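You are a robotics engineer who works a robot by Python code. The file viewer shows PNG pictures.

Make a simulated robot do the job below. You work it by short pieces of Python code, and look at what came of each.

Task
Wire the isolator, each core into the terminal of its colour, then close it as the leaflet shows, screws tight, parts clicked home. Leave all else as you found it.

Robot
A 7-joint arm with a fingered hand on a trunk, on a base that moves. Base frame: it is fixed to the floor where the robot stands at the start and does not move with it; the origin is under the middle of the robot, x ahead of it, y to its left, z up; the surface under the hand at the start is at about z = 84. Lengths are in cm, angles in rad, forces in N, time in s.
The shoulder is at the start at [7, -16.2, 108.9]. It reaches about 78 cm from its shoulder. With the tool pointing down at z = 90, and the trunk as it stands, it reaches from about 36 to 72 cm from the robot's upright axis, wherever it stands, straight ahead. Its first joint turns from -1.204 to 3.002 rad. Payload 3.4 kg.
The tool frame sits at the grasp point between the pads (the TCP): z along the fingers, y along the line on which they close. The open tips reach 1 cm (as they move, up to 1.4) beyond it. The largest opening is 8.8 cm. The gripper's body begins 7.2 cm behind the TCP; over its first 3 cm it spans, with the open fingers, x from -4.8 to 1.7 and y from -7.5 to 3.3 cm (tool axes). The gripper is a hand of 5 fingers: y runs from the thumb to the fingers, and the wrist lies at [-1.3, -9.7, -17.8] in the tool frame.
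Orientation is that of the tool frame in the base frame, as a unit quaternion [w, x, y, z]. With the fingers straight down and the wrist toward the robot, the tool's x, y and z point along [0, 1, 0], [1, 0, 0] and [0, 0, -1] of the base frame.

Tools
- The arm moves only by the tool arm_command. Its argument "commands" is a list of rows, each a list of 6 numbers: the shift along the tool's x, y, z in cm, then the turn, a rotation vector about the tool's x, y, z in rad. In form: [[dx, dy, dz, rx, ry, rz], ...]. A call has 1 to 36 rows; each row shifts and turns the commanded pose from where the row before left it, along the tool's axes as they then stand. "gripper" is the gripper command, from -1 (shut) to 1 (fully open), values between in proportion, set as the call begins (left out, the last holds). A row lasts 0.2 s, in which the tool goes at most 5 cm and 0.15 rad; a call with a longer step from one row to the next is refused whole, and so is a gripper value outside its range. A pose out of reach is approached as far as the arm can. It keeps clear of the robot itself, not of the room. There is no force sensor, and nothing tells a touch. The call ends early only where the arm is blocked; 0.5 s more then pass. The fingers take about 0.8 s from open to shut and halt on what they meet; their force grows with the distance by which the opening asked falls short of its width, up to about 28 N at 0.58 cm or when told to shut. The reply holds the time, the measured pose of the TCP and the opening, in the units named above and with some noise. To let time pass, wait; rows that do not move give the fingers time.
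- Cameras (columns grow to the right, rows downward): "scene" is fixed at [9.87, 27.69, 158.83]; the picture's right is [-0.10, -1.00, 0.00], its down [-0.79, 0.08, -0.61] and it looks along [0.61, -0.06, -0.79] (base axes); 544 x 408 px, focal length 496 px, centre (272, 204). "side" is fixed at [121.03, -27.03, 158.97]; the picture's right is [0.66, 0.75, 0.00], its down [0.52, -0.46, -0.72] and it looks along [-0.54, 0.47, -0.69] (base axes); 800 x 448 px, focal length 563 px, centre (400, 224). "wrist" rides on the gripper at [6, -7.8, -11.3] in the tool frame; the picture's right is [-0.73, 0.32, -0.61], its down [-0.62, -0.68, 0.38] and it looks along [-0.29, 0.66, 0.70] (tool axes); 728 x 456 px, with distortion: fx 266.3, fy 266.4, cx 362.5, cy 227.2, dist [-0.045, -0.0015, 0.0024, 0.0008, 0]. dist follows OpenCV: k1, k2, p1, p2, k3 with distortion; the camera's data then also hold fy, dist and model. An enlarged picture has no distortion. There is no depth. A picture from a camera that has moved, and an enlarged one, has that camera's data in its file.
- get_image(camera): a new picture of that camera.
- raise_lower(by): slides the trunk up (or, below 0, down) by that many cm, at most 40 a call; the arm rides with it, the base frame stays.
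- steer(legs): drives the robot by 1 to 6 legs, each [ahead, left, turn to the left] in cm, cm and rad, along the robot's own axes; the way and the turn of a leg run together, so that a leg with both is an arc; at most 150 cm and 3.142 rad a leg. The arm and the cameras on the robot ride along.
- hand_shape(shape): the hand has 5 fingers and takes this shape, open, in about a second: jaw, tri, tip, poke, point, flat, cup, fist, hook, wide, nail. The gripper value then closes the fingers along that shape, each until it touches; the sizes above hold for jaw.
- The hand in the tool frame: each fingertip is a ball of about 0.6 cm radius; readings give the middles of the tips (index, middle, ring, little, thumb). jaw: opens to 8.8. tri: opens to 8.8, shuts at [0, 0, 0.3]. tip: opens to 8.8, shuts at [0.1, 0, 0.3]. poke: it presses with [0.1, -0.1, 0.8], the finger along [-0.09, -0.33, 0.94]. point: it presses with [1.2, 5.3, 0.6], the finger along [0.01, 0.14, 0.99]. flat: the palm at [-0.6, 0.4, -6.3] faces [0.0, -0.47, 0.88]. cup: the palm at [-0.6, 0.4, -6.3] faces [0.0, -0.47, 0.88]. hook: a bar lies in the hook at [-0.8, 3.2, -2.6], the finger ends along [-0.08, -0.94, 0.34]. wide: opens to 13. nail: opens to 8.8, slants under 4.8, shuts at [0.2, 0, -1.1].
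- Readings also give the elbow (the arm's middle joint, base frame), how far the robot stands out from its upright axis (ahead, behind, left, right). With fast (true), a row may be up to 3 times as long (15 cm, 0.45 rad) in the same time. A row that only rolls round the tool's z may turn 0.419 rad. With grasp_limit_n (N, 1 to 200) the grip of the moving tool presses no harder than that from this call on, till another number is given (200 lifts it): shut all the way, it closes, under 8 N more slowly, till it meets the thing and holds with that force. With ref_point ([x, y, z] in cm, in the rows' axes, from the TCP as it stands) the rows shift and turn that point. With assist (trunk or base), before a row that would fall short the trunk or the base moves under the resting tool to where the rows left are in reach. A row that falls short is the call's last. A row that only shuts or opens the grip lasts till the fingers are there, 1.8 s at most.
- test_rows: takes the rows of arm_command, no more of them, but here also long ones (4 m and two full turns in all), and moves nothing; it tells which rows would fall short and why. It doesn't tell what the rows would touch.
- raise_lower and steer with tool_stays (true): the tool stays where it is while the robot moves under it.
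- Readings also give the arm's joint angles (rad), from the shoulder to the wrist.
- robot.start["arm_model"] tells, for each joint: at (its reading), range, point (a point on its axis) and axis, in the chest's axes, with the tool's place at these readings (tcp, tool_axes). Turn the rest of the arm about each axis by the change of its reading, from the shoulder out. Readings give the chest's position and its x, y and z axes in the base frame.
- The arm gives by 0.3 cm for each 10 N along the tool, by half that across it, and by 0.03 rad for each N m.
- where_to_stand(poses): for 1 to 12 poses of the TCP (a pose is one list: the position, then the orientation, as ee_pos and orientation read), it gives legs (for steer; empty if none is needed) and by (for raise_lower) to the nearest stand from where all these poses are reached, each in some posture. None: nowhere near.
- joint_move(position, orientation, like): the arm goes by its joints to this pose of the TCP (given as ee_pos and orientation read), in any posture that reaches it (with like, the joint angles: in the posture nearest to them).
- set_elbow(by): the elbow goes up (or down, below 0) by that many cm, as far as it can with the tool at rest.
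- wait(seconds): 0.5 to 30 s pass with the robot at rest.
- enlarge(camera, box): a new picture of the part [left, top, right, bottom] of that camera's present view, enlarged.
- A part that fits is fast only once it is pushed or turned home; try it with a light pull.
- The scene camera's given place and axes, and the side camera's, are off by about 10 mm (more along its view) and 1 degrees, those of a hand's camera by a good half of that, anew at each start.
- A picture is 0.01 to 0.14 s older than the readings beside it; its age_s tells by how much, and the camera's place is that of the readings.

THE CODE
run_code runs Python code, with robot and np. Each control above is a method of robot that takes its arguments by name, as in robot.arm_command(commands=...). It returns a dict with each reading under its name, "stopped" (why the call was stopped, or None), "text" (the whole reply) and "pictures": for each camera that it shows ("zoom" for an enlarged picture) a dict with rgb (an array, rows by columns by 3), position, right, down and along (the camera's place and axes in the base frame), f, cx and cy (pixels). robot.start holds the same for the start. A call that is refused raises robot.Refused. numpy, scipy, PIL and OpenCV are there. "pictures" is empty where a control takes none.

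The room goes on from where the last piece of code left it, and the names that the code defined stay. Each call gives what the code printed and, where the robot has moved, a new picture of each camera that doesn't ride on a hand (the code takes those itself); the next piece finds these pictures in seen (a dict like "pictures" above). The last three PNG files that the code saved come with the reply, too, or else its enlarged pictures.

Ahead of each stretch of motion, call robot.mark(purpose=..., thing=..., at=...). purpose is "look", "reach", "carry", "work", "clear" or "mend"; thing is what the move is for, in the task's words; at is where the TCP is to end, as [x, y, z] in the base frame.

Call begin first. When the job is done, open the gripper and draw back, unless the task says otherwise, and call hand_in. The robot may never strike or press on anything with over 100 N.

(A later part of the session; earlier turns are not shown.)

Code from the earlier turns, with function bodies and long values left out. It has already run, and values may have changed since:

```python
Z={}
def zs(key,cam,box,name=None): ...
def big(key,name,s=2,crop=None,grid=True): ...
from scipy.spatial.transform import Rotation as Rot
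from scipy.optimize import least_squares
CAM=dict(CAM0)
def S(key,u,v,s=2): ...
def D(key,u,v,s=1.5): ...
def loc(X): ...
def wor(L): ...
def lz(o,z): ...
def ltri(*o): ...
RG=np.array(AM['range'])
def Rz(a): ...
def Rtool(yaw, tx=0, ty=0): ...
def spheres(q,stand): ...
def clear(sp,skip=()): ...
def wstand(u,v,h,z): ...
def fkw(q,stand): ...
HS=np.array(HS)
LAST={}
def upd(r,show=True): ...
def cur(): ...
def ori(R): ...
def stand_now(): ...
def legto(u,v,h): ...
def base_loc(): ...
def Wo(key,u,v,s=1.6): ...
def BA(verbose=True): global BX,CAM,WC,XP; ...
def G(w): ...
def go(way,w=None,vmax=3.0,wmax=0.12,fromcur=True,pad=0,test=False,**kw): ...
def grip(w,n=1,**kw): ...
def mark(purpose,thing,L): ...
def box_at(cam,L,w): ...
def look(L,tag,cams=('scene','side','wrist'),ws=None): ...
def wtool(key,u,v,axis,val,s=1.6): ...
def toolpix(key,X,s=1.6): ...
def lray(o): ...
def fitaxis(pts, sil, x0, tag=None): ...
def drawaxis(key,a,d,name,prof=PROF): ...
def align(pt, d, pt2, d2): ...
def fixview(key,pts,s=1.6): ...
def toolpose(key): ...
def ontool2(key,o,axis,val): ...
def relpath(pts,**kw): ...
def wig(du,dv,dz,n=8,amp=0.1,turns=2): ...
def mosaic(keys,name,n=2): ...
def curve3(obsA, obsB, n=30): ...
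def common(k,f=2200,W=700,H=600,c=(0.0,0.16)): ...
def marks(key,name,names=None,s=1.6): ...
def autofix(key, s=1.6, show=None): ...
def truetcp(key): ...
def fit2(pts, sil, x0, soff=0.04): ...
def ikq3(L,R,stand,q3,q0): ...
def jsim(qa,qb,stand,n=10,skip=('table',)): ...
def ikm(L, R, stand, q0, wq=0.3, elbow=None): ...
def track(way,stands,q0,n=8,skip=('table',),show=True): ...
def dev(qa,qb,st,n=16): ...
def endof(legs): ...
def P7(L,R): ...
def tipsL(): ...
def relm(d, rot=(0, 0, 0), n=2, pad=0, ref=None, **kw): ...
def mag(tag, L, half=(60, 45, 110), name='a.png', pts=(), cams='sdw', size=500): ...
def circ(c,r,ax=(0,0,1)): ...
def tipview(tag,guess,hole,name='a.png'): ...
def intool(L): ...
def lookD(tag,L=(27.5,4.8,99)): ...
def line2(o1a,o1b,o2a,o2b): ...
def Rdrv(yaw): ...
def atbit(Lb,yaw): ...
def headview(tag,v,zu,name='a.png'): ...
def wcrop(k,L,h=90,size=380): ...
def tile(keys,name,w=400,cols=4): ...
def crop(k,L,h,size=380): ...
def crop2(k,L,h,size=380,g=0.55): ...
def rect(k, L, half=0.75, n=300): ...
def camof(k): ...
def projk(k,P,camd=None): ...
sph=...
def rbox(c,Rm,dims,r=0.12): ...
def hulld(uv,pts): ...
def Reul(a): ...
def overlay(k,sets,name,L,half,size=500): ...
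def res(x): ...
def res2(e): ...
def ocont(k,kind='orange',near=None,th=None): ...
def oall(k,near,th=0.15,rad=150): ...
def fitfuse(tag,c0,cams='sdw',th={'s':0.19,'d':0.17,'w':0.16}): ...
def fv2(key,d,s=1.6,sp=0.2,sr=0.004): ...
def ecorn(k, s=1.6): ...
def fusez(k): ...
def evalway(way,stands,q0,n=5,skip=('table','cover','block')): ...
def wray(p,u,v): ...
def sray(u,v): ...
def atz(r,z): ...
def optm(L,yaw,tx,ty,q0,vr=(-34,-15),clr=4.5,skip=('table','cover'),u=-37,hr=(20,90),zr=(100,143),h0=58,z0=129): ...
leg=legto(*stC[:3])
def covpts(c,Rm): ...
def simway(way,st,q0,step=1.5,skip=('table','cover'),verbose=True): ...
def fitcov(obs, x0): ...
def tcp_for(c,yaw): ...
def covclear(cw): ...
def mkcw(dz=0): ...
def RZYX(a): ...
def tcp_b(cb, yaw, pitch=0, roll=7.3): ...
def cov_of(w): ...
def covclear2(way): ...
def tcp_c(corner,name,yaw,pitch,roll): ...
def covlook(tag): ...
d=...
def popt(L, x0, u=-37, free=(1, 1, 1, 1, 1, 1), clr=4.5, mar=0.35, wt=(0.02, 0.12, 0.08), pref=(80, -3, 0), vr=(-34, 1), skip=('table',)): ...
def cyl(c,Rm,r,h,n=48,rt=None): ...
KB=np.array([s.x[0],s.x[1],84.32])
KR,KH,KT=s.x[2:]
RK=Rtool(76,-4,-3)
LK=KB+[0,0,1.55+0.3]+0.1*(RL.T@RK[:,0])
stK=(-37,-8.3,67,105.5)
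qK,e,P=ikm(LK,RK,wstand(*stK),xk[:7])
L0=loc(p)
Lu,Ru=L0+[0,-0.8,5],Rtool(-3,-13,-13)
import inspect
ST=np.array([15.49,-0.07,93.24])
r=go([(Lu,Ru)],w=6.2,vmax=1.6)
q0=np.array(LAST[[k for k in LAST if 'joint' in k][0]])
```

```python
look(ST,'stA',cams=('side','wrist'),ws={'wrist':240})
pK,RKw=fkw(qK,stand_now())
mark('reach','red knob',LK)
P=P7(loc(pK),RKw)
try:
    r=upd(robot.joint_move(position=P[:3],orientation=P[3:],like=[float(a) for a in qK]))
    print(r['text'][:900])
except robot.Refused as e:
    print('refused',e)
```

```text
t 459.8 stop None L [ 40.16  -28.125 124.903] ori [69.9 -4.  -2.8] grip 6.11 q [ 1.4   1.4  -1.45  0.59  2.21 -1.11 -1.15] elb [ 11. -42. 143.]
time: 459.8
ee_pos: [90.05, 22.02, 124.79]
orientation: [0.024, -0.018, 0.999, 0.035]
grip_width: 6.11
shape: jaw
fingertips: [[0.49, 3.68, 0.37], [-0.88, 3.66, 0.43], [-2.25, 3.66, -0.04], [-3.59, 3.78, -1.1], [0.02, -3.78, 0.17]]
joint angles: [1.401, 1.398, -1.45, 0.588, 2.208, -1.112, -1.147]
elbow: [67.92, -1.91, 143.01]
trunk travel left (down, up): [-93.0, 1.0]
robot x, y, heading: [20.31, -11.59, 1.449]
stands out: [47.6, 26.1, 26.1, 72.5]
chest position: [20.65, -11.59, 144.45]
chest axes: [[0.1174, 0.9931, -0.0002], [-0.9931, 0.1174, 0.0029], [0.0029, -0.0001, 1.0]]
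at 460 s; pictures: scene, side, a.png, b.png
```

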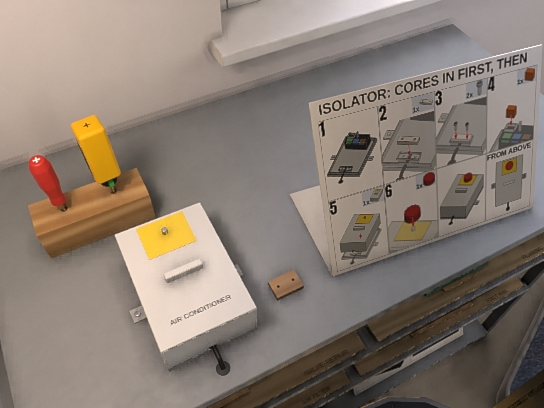

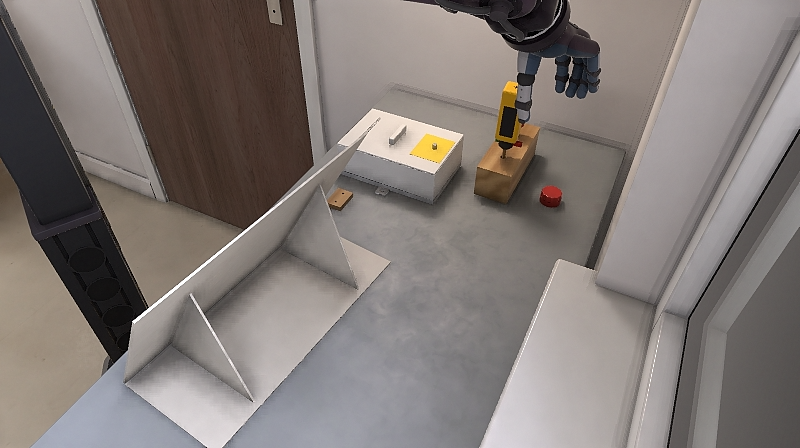

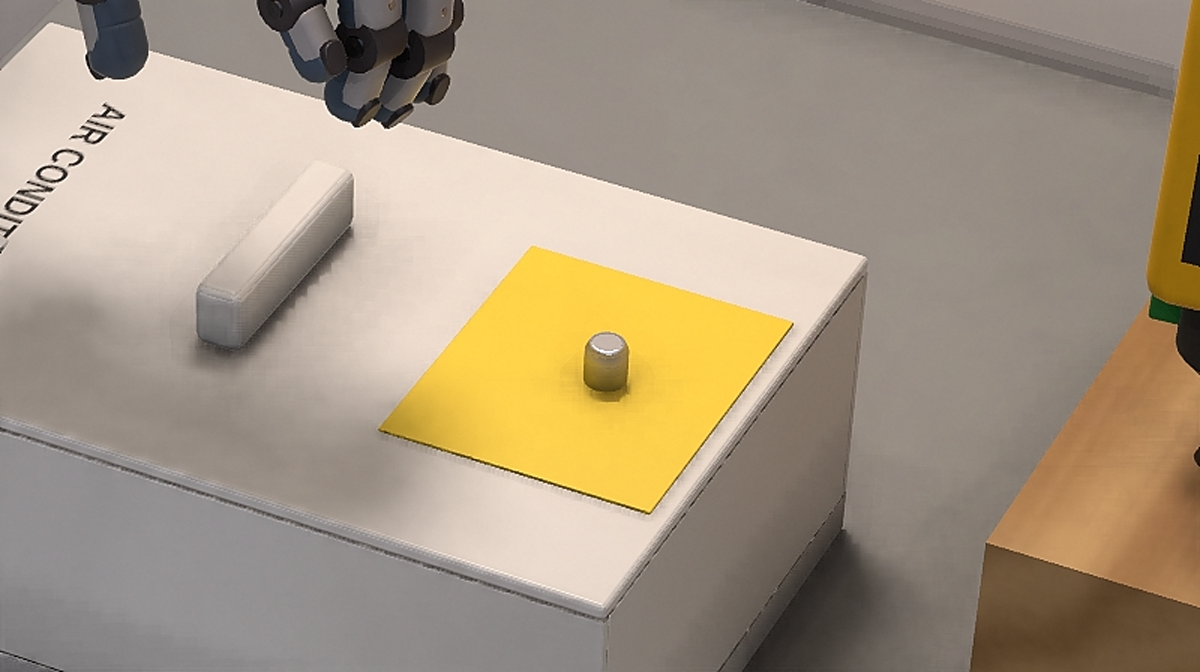

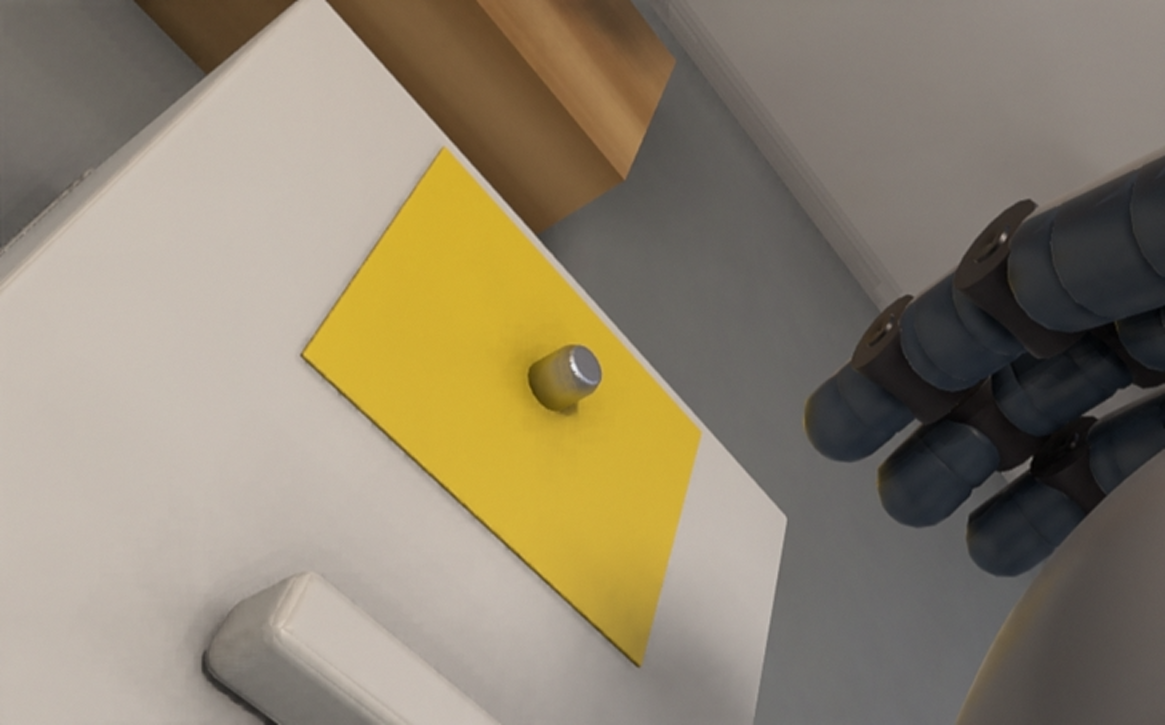

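```python
zs('stB_s','scene',box_at('scene',ST,92));big('stB_s','a.png',s=2)
zs('stB_d','side',box_at('side',ST,134));big('stB_d','b.png',s=1.5)
bl=base_loc();print(bl)
L0=loc(cur()[0]);d=L0[:2]-np.array(bl[:2]);dh=np.radians(67-bl[2]);d2=Rz(dh)[:2,:2]@d
tg=LK[:2]-d2;print(tg)
leg=legto(tg[0],tg[1],67);print(leg)
r=upd(robot.steer(legs=[leg]));print(base_loc(),r['stopped'])
look(KB+[0,0,1.2],'kA',cams=('wrist',),ws={'wrist':240});big('kA_w','c.png',s=1.6);big('stB_s','a.png',s=2)
```

```text
(array([-37.11 , -32.875]), np.float64(60.80889383534163))
Traceback (most recent call last):
  File "code378", line 4, in <module>
    L0=loc(cur()[0]);d=L0[:2]-np.array(bl[:2]);dh=np.radians(67-bl[2]);d2=Rz(dh)[:2,:2]@d
                              ~~~~~~~~^^^^^^^^
ValueError: setting an array element with a sequence. The requested array has an inhomogeneous shape after 1 dimensions. The detected shape was (2,) + inhomogeneous part.
at 460 s; pictures: a.png, b.png
```

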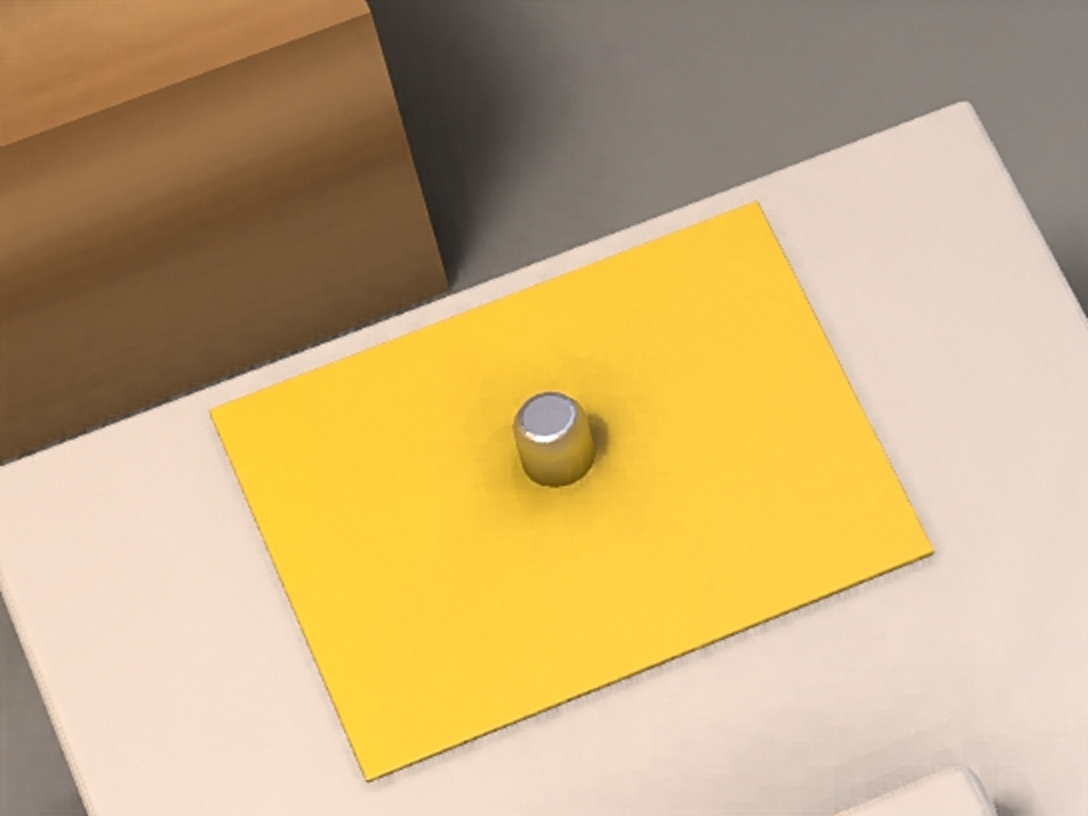

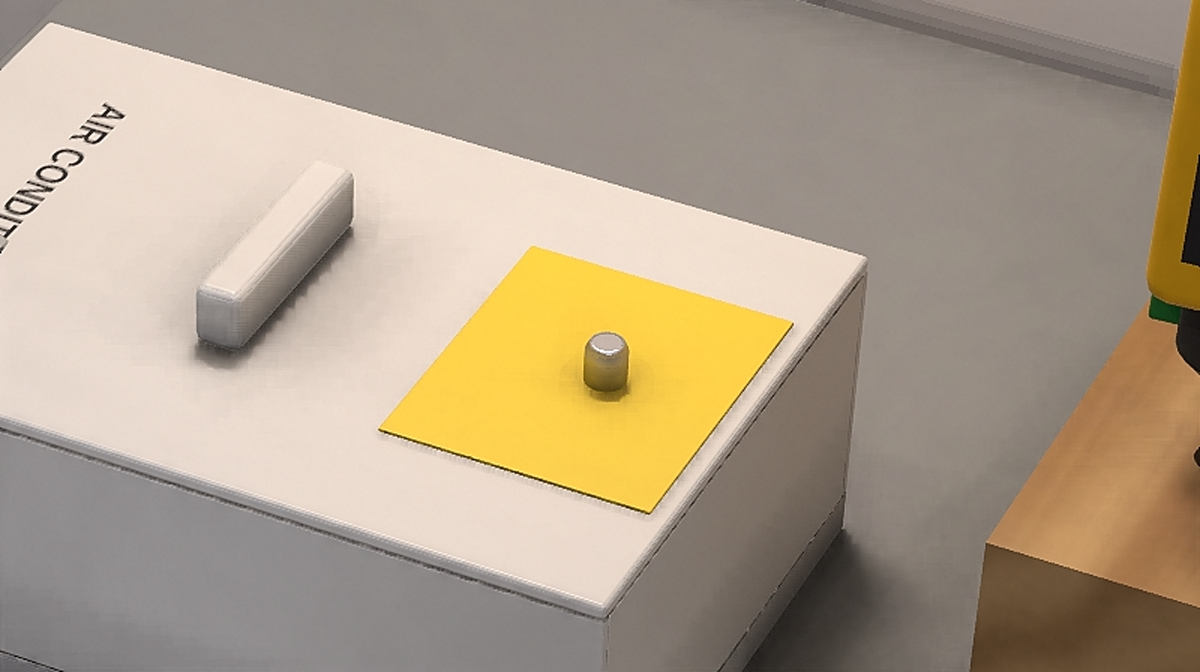

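```python
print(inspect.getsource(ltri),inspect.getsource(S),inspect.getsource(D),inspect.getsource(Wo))
pts={'stud':((549,414),(607.5,342.5),(584,366)),'y1':((757,201),(650,511),(701,433)),'y2':((933,549),(379,429),(641,665)),'y3':((366,777),(532,246),(303,353)),'y4':((210,410),(793,323),(444,148))}
for n,(a,b,c) in pts.items():
    print(n,ltri([S('stB_s',*a,2),D('stB_d',*b,1.5)]))
(bu,bv),bh=base_loc()
L0=loc(cur()[0]);d=L0[:2]-np.array([bu,bv]);dh=np.radians(67-bh);d2=Rz(dh)[:2,:2]@d
tg=LK[:2]-d2;print(tg)
leg=legto(tg[0],tg[1],67);print(leg)
```

```text
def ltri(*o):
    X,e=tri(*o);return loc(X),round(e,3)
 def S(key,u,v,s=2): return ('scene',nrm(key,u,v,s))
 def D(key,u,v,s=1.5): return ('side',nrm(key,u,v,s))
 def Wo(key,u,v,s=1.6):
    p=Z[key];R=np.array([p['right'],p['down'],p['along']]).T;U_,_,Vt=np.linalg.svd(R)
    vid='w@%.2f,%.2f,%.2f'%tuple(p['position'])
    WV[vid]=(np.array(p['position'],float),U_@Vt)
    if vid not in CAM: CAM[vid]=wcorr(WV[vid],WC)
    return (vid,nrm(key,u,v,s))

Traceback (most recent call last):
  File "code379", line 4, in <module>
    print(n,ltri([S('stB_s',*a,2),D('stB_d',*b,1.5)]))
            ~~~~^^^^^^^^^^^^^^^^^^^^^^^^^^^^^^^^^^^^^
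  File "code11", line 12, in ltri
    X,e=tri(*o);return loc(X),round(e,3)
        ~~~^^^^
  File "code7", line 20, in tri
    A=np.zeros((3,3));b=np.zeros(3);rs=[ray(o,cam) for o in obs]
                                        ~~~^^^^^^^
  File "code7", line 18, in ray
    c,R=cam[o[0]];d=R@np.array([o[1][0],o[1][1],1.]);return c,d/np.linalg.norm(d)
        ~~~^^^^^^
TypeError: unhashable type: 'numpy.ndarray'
at 460 s; pictures: none, as the robot has not moved
```

```python
for n,(a,b,c) in pts.items():
    X,e=ltri(S('stB_s',*a,2),D('stB_d',*b,1.5));print(n,X,e)
    XP['b_'+n]=wor(X)
print({k:loc(v).round(2) for k,v in XP.items() if k in('y1','drvhole','blk1','blk3')})
(bu,bv),bh=base_loc()
L0=loc(cur()[0]);d=L0[:2]-np.array([bu,bv]);dh=np.radians(67-bh);d2=Rz(dh)[:2,:2]@d
tg=LK[:2]-d2;print(tg)
leg=legto(tg[0],tg[1],67);print(leg)
r=upd(robot.steer(legs=[leg]));print(base_loc(),r['stopped'])
look(KB+[0,0,1.2],'kA',cams=('wrist',),ws={'wrist':240})
```

```text
stud [15.492 -0.074 93.263] 0.002
y1 [18.329 -4.034 92.265] 0.011
y2 [11.801 -4.012 92.24 ] 0.011
y3 [11.849  3.935 92.242] 0.018
y4 [18.378  3.9   92.223] 0.007
{'y1': array([ 35.59, -22.33,  91.16]), 'blk1': array([31.75, -0.52, 91.25]), 'blk3': array([24.84, -0.47, 91.25]), 'drvhole': array([28.35,  4.77, 91.25])}
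[-37.078  -8.592]
[21.833012686234802, 10.658099364244718, 0.10805518691380644]
t 462.0 stop None L [ 38.883   4.856 125.033] ori [76.3 -3.9 -2.8] grip 6.11 q [ 1.4   1.4  -1.45  0.59  2.21 -1.11 -1.15] elb [ 11. -12. 144.]
(array([-37.637,  -8.216]), np.float64(67.28331692031993)) None
at 462 s; pictures: scene, side, a.png
```

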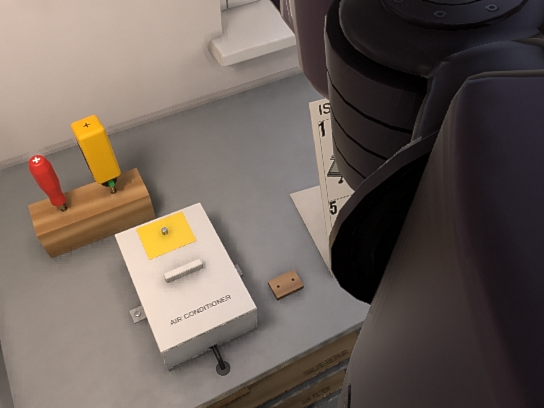

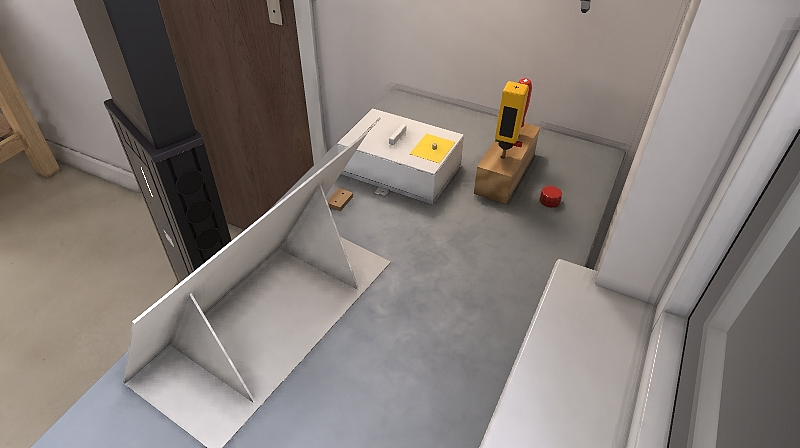

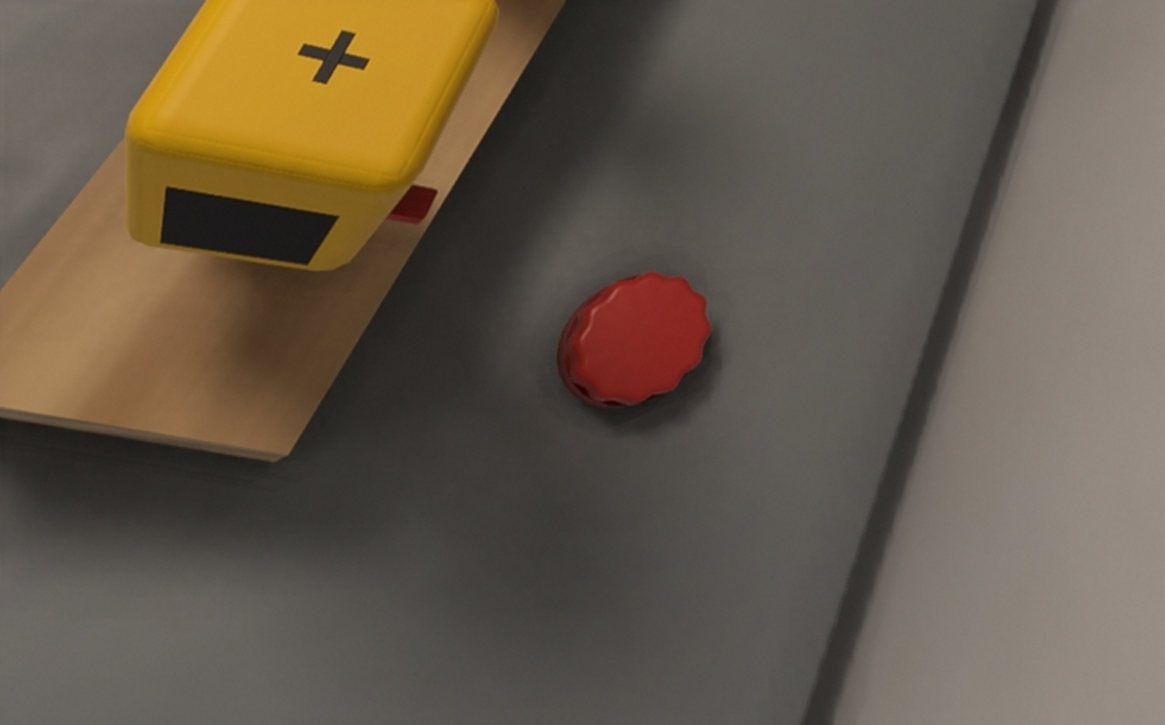

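```python
qn=np.array(LAST['joint angles']);st=list(stand_now())
print(loc(fkw(qn,st)[0]).round(2),len(HS))
for dz in (0,-15,-20,-25,-28,-31,-34,-36,-38.9):
    s=st.copy();s[3]+=dz;sp=spheres(qn,s);c=clear(sp,('table',))
    print(dz,{k:(round(float(v.min()),1),int(v.argmin())) for k,v in c.items() if v.min()<7})
print(HS.round(1))
p,R=cur();print('cam',loc(p+R@np.array([6,-7.8,-11.3])))
```

```text
[ 38.65   5.   125.16] 21
0 {'wallB': (6.4, 4)}
-15 {'wallB': (6.4, 4)}
-20 {'yellow': (6.3, 13), 'wallB': (6.4, 4)}
-25 {'yellow': (5.1, 19), 'wallB': (6.4, 4)}
-28 {'yellow': (3.6, 19), 'wallB': (6.4, 4), 'slider': (7.0, 13)}
-31 {'yellow': (3.3, 19), 'wallB': (6.4, 4), 'slider': (5.3, 13)}
-34 {'wood': (5.6, 13), 'yellow': (3.3, 19), 'wallB': (6.4, 4), 'slider': (4.7, 13)}
-36 {'wood': (4.9, 14), 'yellow': (3.3, 19), 'wallB': (6.4, 4), 'slider': (4.3, 7)}
-38.9 {'leaf': (6.8, 21), 'wood': (3.9, 14), 'yellow': (3.3, 19), 'wallB': (6.4, 4), 'slider': (3.7, 8)}
[[  0.5   3.   -3.2   1.1]
 [  0.8   2.2  -6.3   1.4]
 [ -1.    2.6  -2.8   1.1]
 [ -2.5   2.4  -3.1   1.1]
 [ -3.9   1.8  -3.9   1. ]
 [ -1.2   2.   -6.3   1.4]
 [ -3.4   1.4  -6.6   1.4]
 [ -0.2  -0.3  -7.7   2.1]
 [ -0.2  -2.2  -9.4   2.1]
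 [ -0.2  -3.8 -10.8   2.1]
 [ -2.8  -0.3  -7.7   2.1]
 [ -2.8  -2.2  -9.4   2.1]
 [ -2.8  -3.8 -10.8   2.1]
 [  0.   -2.6  -3.2   1.1]
 [  0.   -4.2  -6.    1.6]
 [  0.   -4.8  -8.5   1.8]
 [ -1.3  -5.9 -12.8   3.7]
 [ -1.3  -7.6 -15.    3.7]
 [ -1.3  -9.7 -17.8   4.3]
 [  6.3  -8.7 -12.4   2. ]
 [  3.5  -8.  -13.5   1.8]]
cam [ 30.495  -1.881 135.463]
at 462 s; pictures: none, as the robot has not moved
```

```python
fv2('kA_w',{'blk1':(290,455)})
for uv in ((128,128),(402,188),(498,10)): print(lz(Wo('kA_w',*uv),106.5))
print('knob top',lz(Wo('kA_w',643,334),84.32+KH))
s=list(stand_now());s[3]-=33
L1=loc(cur()[0])-[0,0,33]
o=simway([(L1,cur()[1]),(LK,RK)],s,qn);print(o[:,8].min())
r=upd(robot.raise_lower(by=-33.0));print(r['stopped'])
look(KB+[0,0,2.2],'kB',cams=('side','wrist'),ws={'wrist':240})
```

```text
view fix [-0.11   0.027 -0.002] [-0.016  0.112  0.004] res [-0.1 -0.1]
[ 26.677   3.121 106.5  ]
[ 30.603   3.316 106.5  ]
[ 30.357   6.946 106.5  ]
knob top [39.119  4.527 86.679]
   [39.2  4.5 86.2] [ 1.2   1.22 -1.4   0.22  2.43 -1.15 -1.4 ] e 0.01 c 3.8 [ 11.  -7. 107.]
3.529445369332368
t 467.0 stop None L [38.7    4.855 92.063] ori [76.  -3.9 -2.8] grip 6.11 q [ 1.44  1.4  -1.5   0.58  2.22 -1.11 -1.15] elb [ 11. -12. 111.]
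None
at 467 s; pictures: scene, side, a.png, b.png
```

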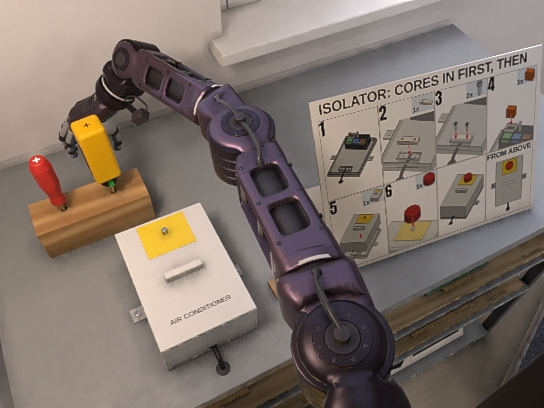

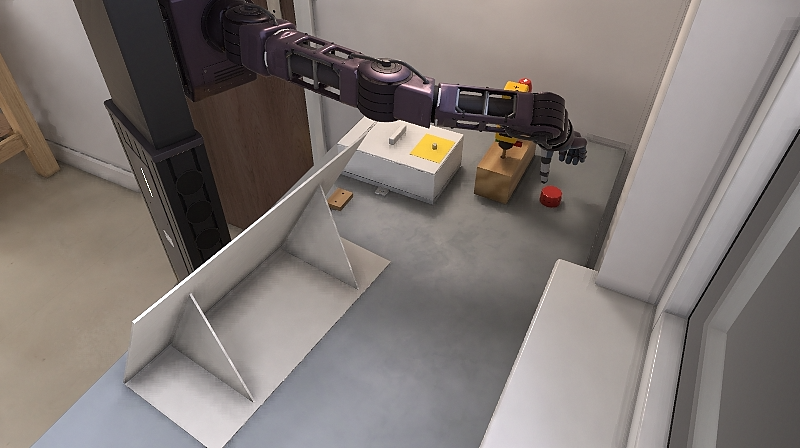

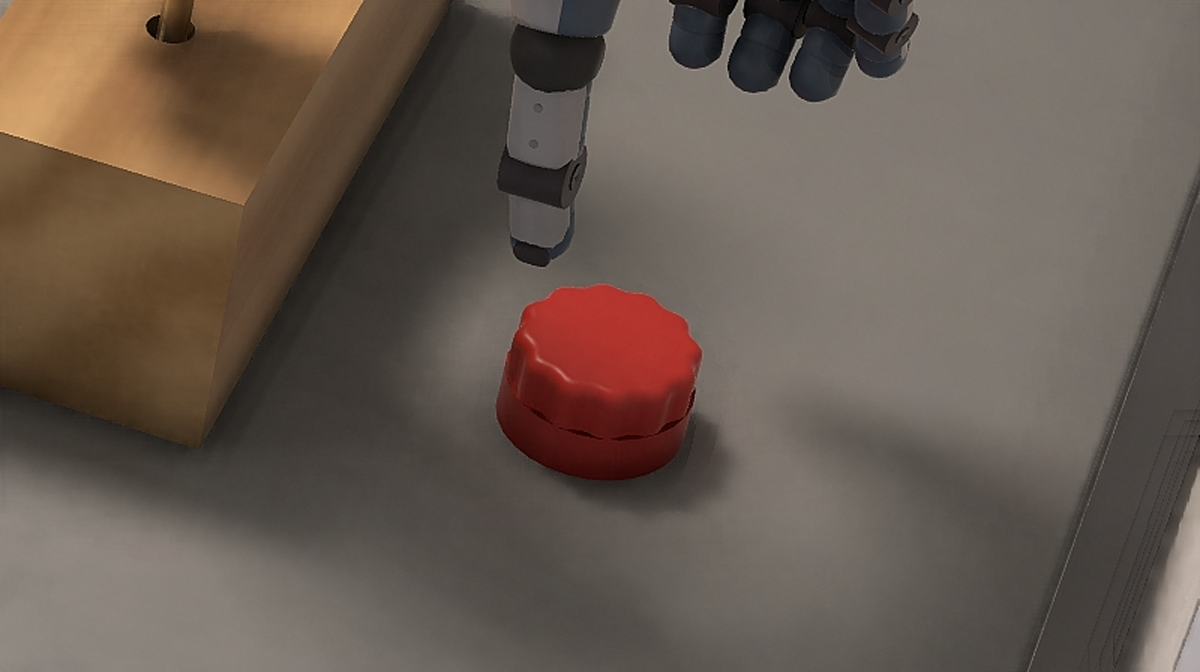

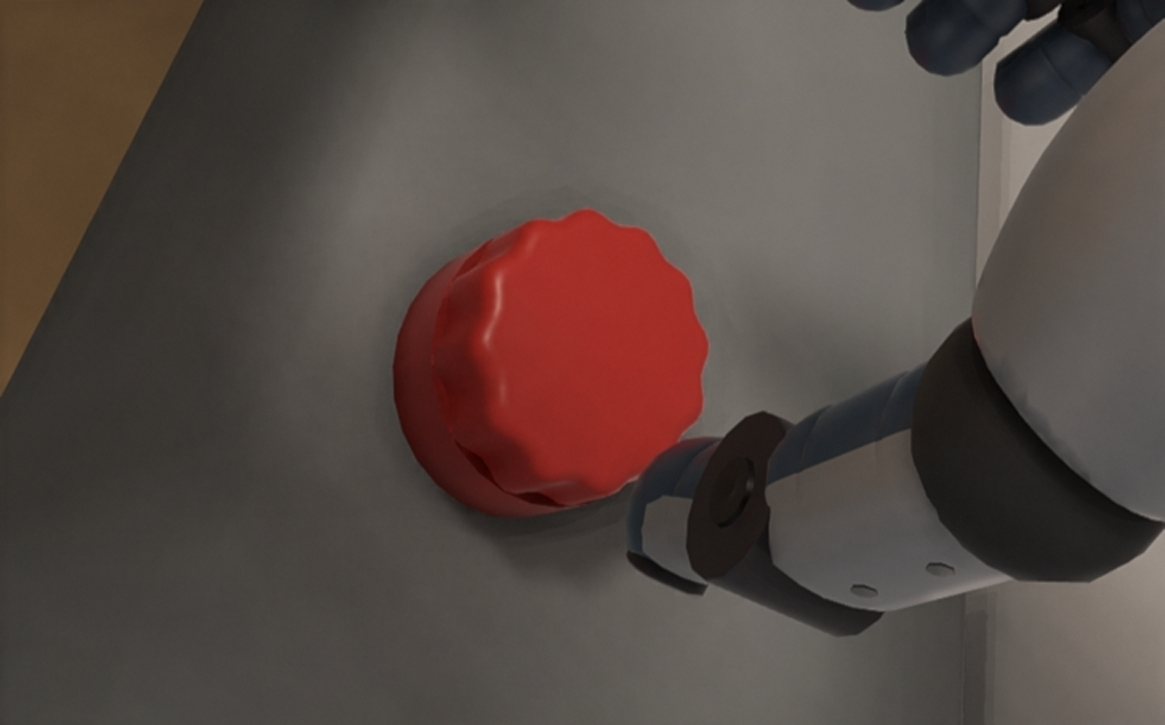

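```python
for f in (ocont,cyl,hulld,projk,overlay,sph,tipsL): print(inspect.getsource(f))
print(tipsL())
```

```text
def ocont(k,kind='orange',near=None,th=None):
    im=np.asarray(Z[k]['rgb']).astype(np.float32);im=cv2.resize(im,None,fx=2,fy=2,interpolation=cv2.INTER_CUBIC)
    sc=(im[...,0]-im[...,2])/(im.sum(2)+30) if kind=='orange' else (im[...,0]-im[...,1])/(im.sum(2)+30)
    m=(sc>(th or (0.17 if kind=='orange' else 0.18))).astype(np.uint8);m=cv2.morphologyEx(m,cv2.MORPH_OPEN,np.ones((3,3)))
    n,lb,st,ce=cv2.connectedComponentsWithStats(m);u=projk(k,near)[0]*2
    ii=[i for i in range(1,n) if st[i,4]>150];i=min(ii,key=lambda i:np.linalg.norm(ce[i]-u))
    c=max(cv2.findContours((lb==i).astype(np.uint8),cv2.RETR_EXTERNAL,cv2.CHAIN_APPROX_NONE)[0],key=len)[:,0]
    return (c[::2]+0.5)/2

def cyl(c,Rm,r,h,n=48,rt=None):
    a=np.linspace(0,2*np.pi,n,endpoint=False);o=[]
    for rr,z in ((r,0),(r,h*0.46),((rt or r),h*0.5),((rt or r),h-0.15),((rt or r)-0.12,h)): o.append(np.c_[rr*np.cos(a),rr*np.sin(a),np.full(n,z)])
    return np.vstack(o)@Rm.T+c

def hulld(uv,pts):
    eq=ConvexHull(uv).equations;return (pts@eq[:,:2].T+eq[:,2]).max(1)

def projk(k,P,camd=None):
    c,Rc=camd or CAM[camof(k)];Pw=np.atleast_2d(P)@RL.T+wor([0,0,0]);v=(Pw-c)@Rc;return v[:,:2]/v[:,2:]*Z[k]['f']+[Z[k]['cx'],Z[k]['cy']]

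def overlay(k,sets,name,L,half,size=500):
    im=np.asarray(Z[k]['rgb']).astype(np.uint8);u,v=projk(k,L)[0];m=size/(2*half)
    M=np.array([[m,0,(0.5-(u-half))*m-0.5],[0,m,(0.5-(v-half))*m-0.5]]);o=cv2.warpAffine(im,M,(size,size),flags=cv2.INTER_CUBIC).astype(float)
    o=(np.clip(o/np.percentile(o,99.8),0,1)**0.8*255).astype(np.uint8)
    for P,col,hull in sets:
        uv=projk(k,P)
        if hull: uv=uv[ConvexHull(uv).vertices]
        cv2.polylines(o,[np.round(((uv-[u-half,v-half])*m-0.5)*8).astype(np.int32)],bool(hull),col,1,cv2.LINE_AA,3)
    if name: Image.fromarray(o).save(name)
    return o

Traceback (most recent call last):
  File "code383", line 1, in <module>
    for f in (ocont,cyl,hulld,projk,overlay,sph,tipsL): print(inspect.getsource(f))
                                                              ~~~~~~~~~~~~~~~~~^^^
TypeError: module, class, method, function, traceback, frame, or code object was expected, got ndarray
at 467 s; pictures: none, as the robot has not moved
```

```python
print(tipsL())
Wo('kB_w',0,0)
cs={k:ocont(k,'red',near=KB+[0,0,1.2],th=0.16) for k in ('kB_d','kB_w','kA_w')}
c=cs['kB_w'];cs['kB_w']=c[~((c[:,0]*1.6>620)&(c[:,1]*1.6>425))]
def fitk(keys,x0,free,show=True):
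    x0=np.array(x0,float);fr=np.array(free,bool)
    def full(y): x=x0.copy();x[fr]=y;return x
    def model(x): return cyl(x[:3],Rot.from_rotvec(np.radians([x[3],x[4],0])).as_matrix(),x[5],x[6],rt=x[7])
    def res(y):
        P=model(full(y));o=[]
        for k in keys:
            cc=CAM[camof(k)][0];sc=np.linalg.norm(wor(x0[:3])-cc)/Z[k]['f']
            o.append(hulld(projk(k,P),cs[k])*sc/np.sqrt(len(cs[k])/100))
        return np.concatenate(o)
    s=least_squares(res,x0[fr],loss='soft_l1',f_scale=0.05,x_scale=np.array([1,1,1,20,20,1,1,1])[fr],diff_step=None);x=full(s.x)
    if show: print(keys,x.round(2),'rms',np.sqrt(np.mean(s.fun**2)).round(3))
    return x,model(x)
x0=[*KB,0,0,2.05,2.36,2.0]
for ks in (['kB_d'],['kB_w'],['kA_w']): fitk(ks,x0,[1,1,0,0,0,0,0,0])
fitk(['kB_w'],x0,[1,1,0,0,0,1,1,1])
xk,Pk=fitk(['kB_d','kB_w'],x0,[1,1,1,0,0,1,1,1])
T=np.array(tipsL())
def ring(k,c,r):
    cc=loc(CAM[camof(k)][0]);d=(c-cc)/np.linalg.norm(c-cc);a=np.cross(d,[0,0,1.]);a/=np.linalg.norm(a);b=np.cross(d,a);t=np.linspace(0,2*np.pi,24,endpoint=False)
    return c+r*(np.cos(t)[:,None]*a+np.sin(t)[:,None]*b)
for k,nm,h in (('kB_d','a.png',220),('kB_w','b.png',220)):
    overlay(k,[(Pk,(0,255,0),True)]+[(ring(k,t,0.6),(255,255,0),True) for t in T],nm,KB+[0,0,4],h,size=900)
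```

```text
[[39.135  8.558 91.922]
 [40.461  8.207 91.928]
 [41.757  7.846 92.464]
 [43.016  7.577 93.594]
 [37.808  1.186 91.583]]
['kB_d'] [39.33  4.43 84.32  0.    0.    2.05  2.36  2.  ] rms 0.012
['kB_w'] [39.31  4.6  84.32  0.    0.    2.05  2.36  2.  ] rms 0.014
['kA_w'] [39.21  4.5  84.32  0.    0.    2.05  2.36  2.  ] rms 0.033
['kB_w'] [39.33  4.62 84.32  0.    0.    2.06  2.31  1.99] rms 0.013
['kB_d', 'kB_w'] [39.33  4.61 84.2   0.    0.    2.05  2.36  2.02] rms 0.019
at 467 s; pictures: a.png, b.png
```

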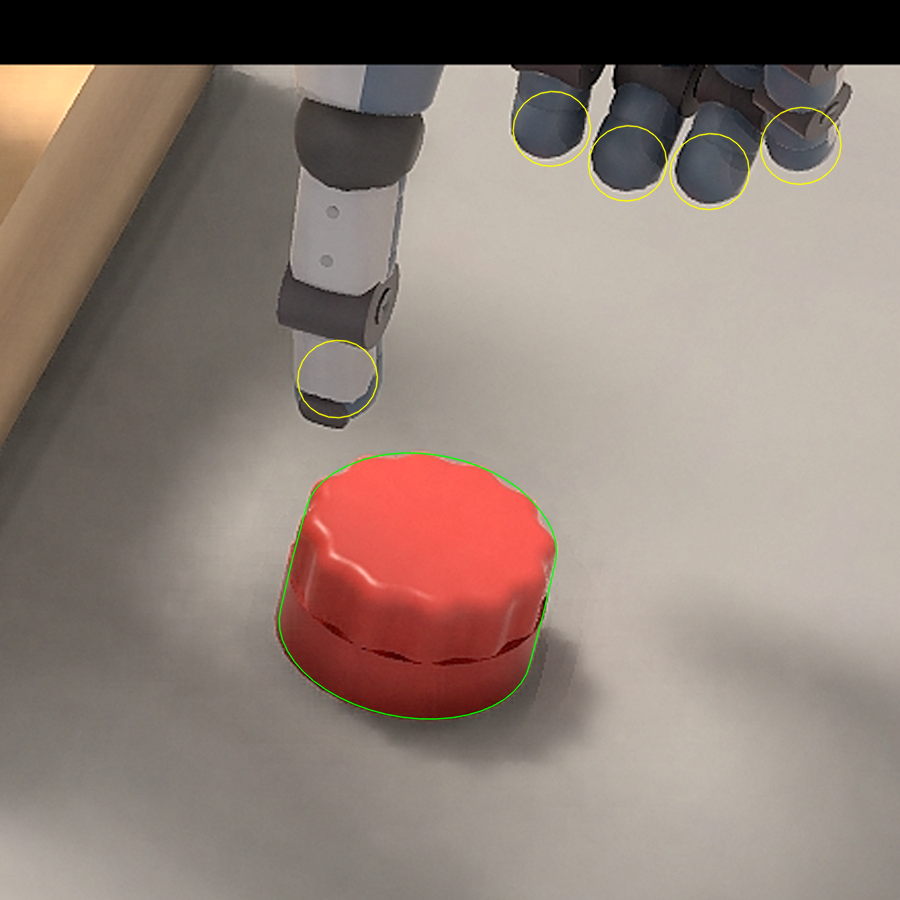

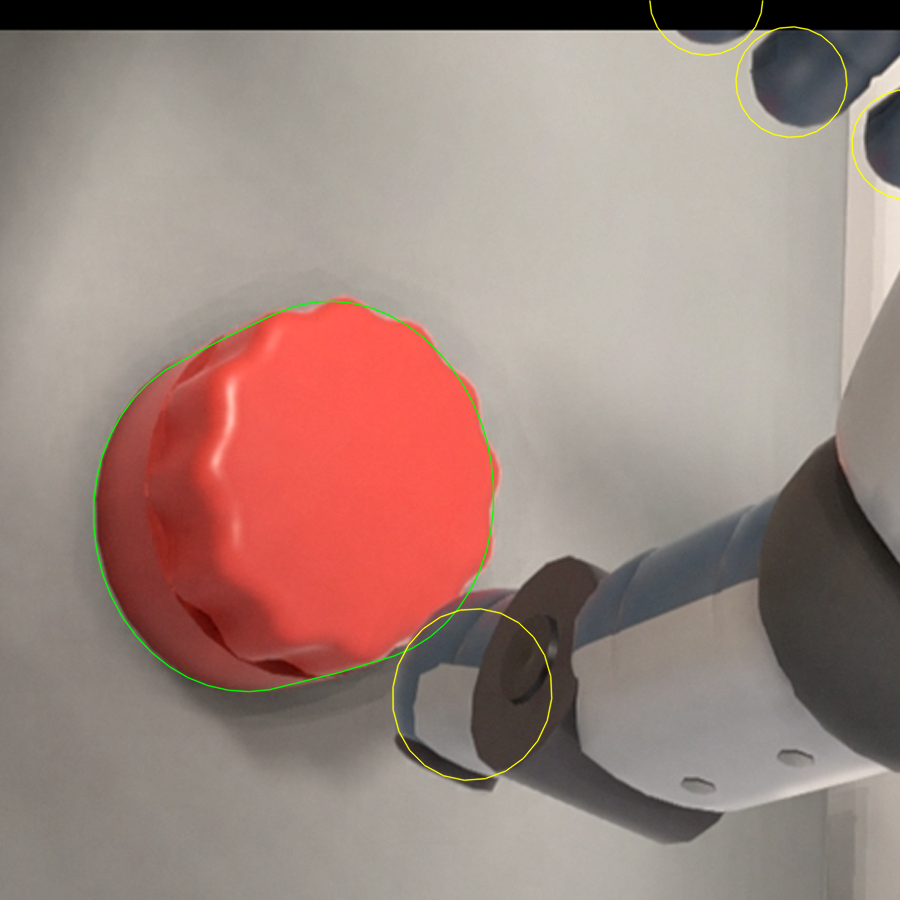

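```python
KB=np.array([39.32,4.58,84.28]);LK=np.array([39.23,4.60,86.15])
qn=np.array(LAST['joint angles']);s=list(stand_now());off=loc(cur()[0])-loc(fkw(qn,s)[0]);print(off)
s[3]-=4.6;L1=loc(cur()[0])-[0,0,4.6]
o=simway([(L1-off,cur()[1]),(LK-off,RK)],s,qn,step=0.5);print(o[:,8].min())
assert o[-1,3]>0.3
r=upd(robot.raise_lower(by=-4.6))
r=go([(LK,RK)],vmax=0.6)
print(tipsL())
look(KB+[0,0,1.6],'kC',cams=('side','wrist'),ws={'wrist':300})
```

```text
[-0.136  0.209 -0.449]
   [39.4  4.4 86.6] [ 1.39  1.34 -1.49  0.46  2.29 -1.13 -1.23] e 0.00 c 3.9 [ 11. -11. 106.]
3.69840184819396
t 468.2 stop None L [38.827  4.77  87.513] ori [76.  -3.9 -2.8] grip 6.11 q [ 1.32  1.39 -1.33  0.58  2.16 -1.12 -1.14] elb [ 11. -12. 106.]
t 469.9 stop None L [39.272  4.697 85.933] ori [76.  -3.9 -2.8] grip 6.11 q [ 1.28  1.34 -1.31  0.46  2.21 -1.14 -1.23] elb [ 11. -10. 105.]
[[39.708  8.399 85.792]
 [41.034  8.049 85.798]
 [42.33   7.688 86.334]
 [43.589  7.419 87.464]
 [38.381  1.027 85.453]]
at 470 s; pictures: scene, side, a.png, b.png
```

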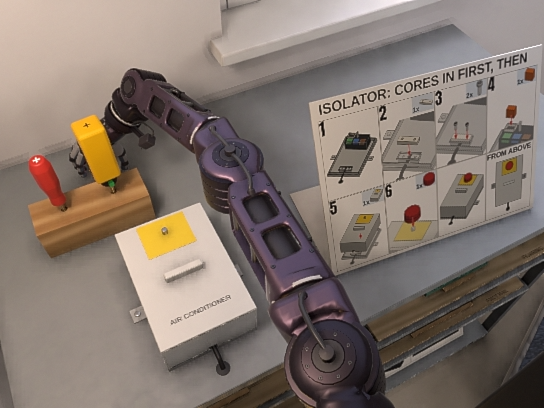

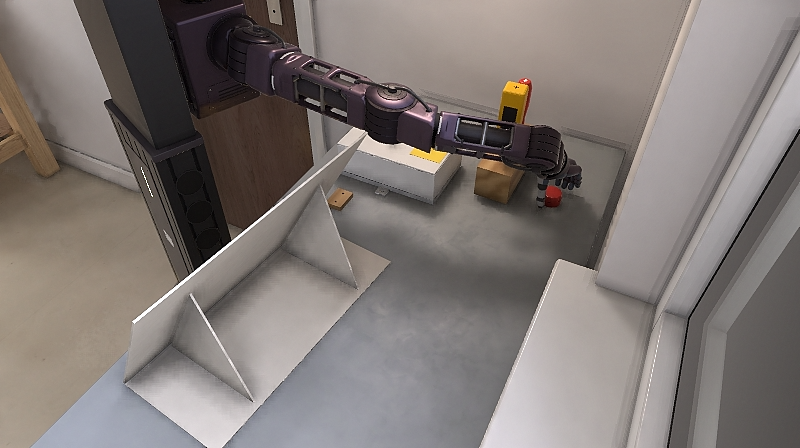

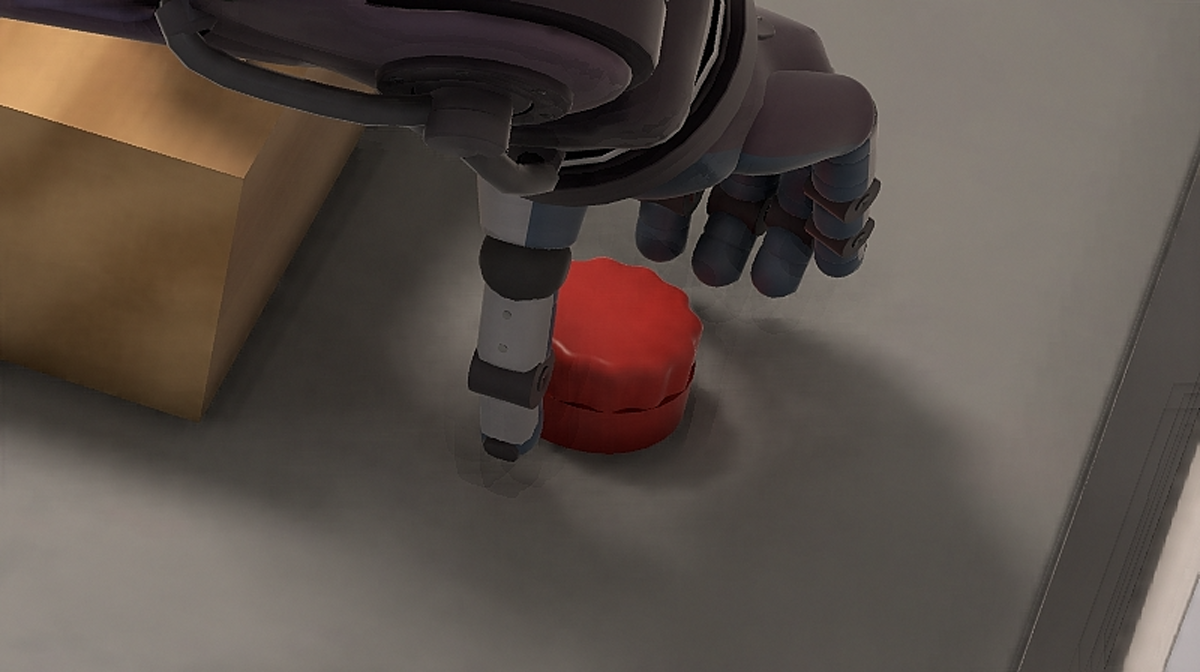

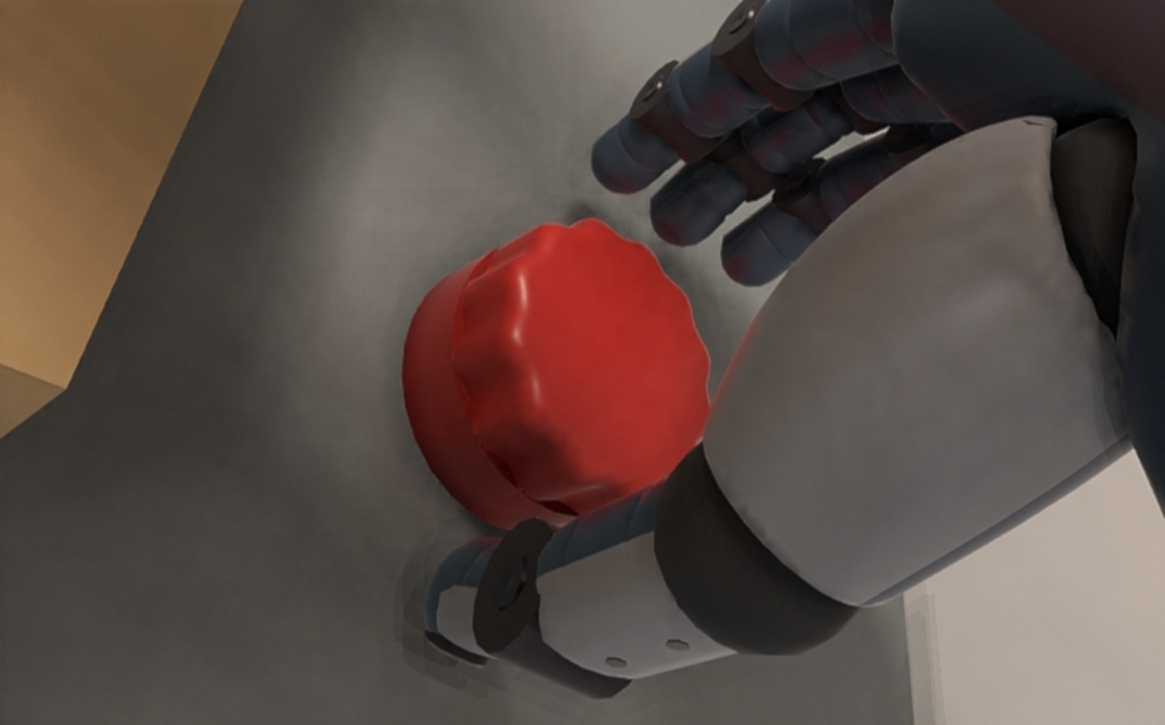

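```python
Wo('kC_w',0,0)
c=ocont('kC_w','red',near=KB+[0,0,1.2],th=0.16);cs['kC_w']=c[~((c[:,0]*1.6>490)&(c[:,1]*1.6>385))]
x0=[*KB,0,0,2.05,2.36,2.0]
x1,P1=fitk(['kC_w'],x0,[1,1,0,0,0,0,0,0])
x2,P2=fitk(['kC_w'],x0,[1,1,1,0,0,0,0,0])
p,R=cur()
for x in (x1,x2): print('knob axis pt in tool',(R.T@(wor(x[:3]+[0,0,1.5])-p)).round(2))
overlay('kC_w',[(P1,(0,255,0),True)],'a.png',KB+[0,0,1.5],180,size=800);
```

```text
['kC_w'] [39.31  4.56 84.28  0.    0.    2.05  2.36  2.  ] rms 0.015
['kC_w'] [39.36  4.61 84.2   0.    0.    2.05  2.36  2.  ] rms 0.013
knob axis pt in tool [-0.06 -0.14  0.15]
knob axis pt in tool [-0.09 -0.08  0.23]
at 470 s; pictures: a.png
```

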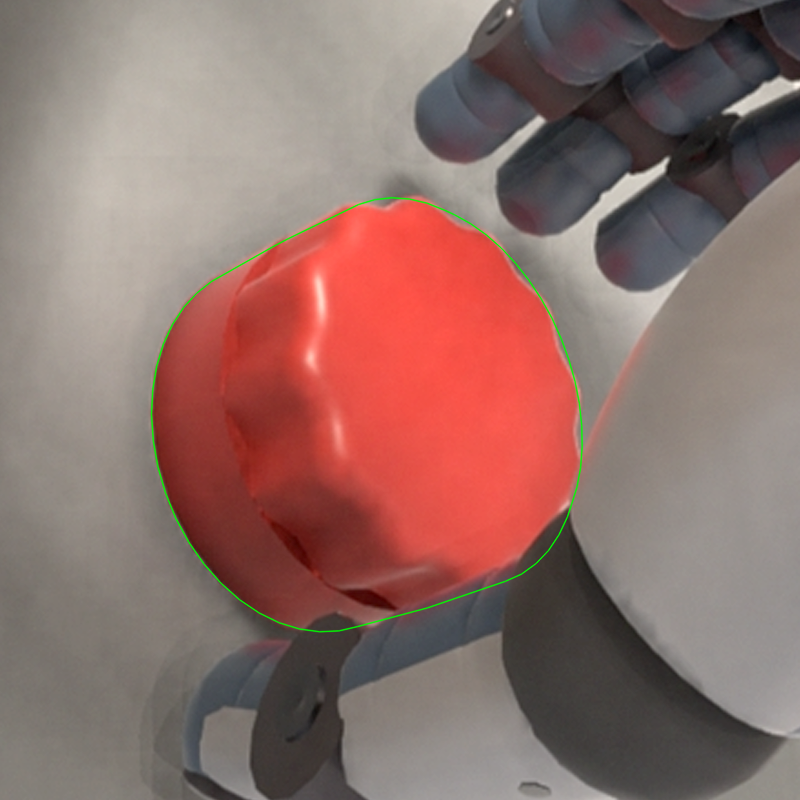

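```python
r=relm([0,-0.03,0.12],n=1,pad=5,gripper=G(3.2),grasp_limit_n=5)
print(LAST['fingertips'],LAST['grip_width'])
r=grip(3.2,n=2,grasp_limit_n=15)
print(LAST['fingertips'],LAST['grip_width'])
print(tipsL())
look(KB+[0,0,1.6],'kD',cams=('side','wrist'),ws={'wrist':300})
```

```text
t 471.3 stop None L [39.218  4.589 86.163] ori [76.  -3.9 -2.8] grip 3.34 q [ 1.29  1.34 -1.31  0.45  2.2  -1.15 -1.23] elb [ 11. -10. 105.]
[[0.56, 2.21, 0.37], [-0.9, 2.09, 0.24], [-2.31, 1.73, -0.09], [-3.56, 1.89, -0.97], [-0.01, -2.41, 0.22]] 3.34
t 471.8 stop None L [39.218  4.589 86.163] ori [76.  -3.9 -2.8] grip 3.28 q [ 1.29  1.34 -1.31  0.45  2.2  -1.15 -1.23] elb [ 11. -10. 105.]
tips [[39.39, 6.84, 86.01], [38.66, 2.27, 85.78]] [0.39, 2.21, 0.29] [-0.01, -2.41, 0.22]
[[0.39, 2.21, 0.29], [-0.9, 2.09, 0.24], [-2.32, 1.59, 0.04], [-3.56, 1.89, -0.97], [-0.01, -2.41, 0.22]] 3.28
[[39.391  6.84  86.006]
 [40.608  6.406 86.111]
 [41.85   5.564 86.345]
 [43.058  5.496 87.433]
 [38.661  2.266 85.779]]
at 472 s; pictures: scene, side, a.png, b.png
```

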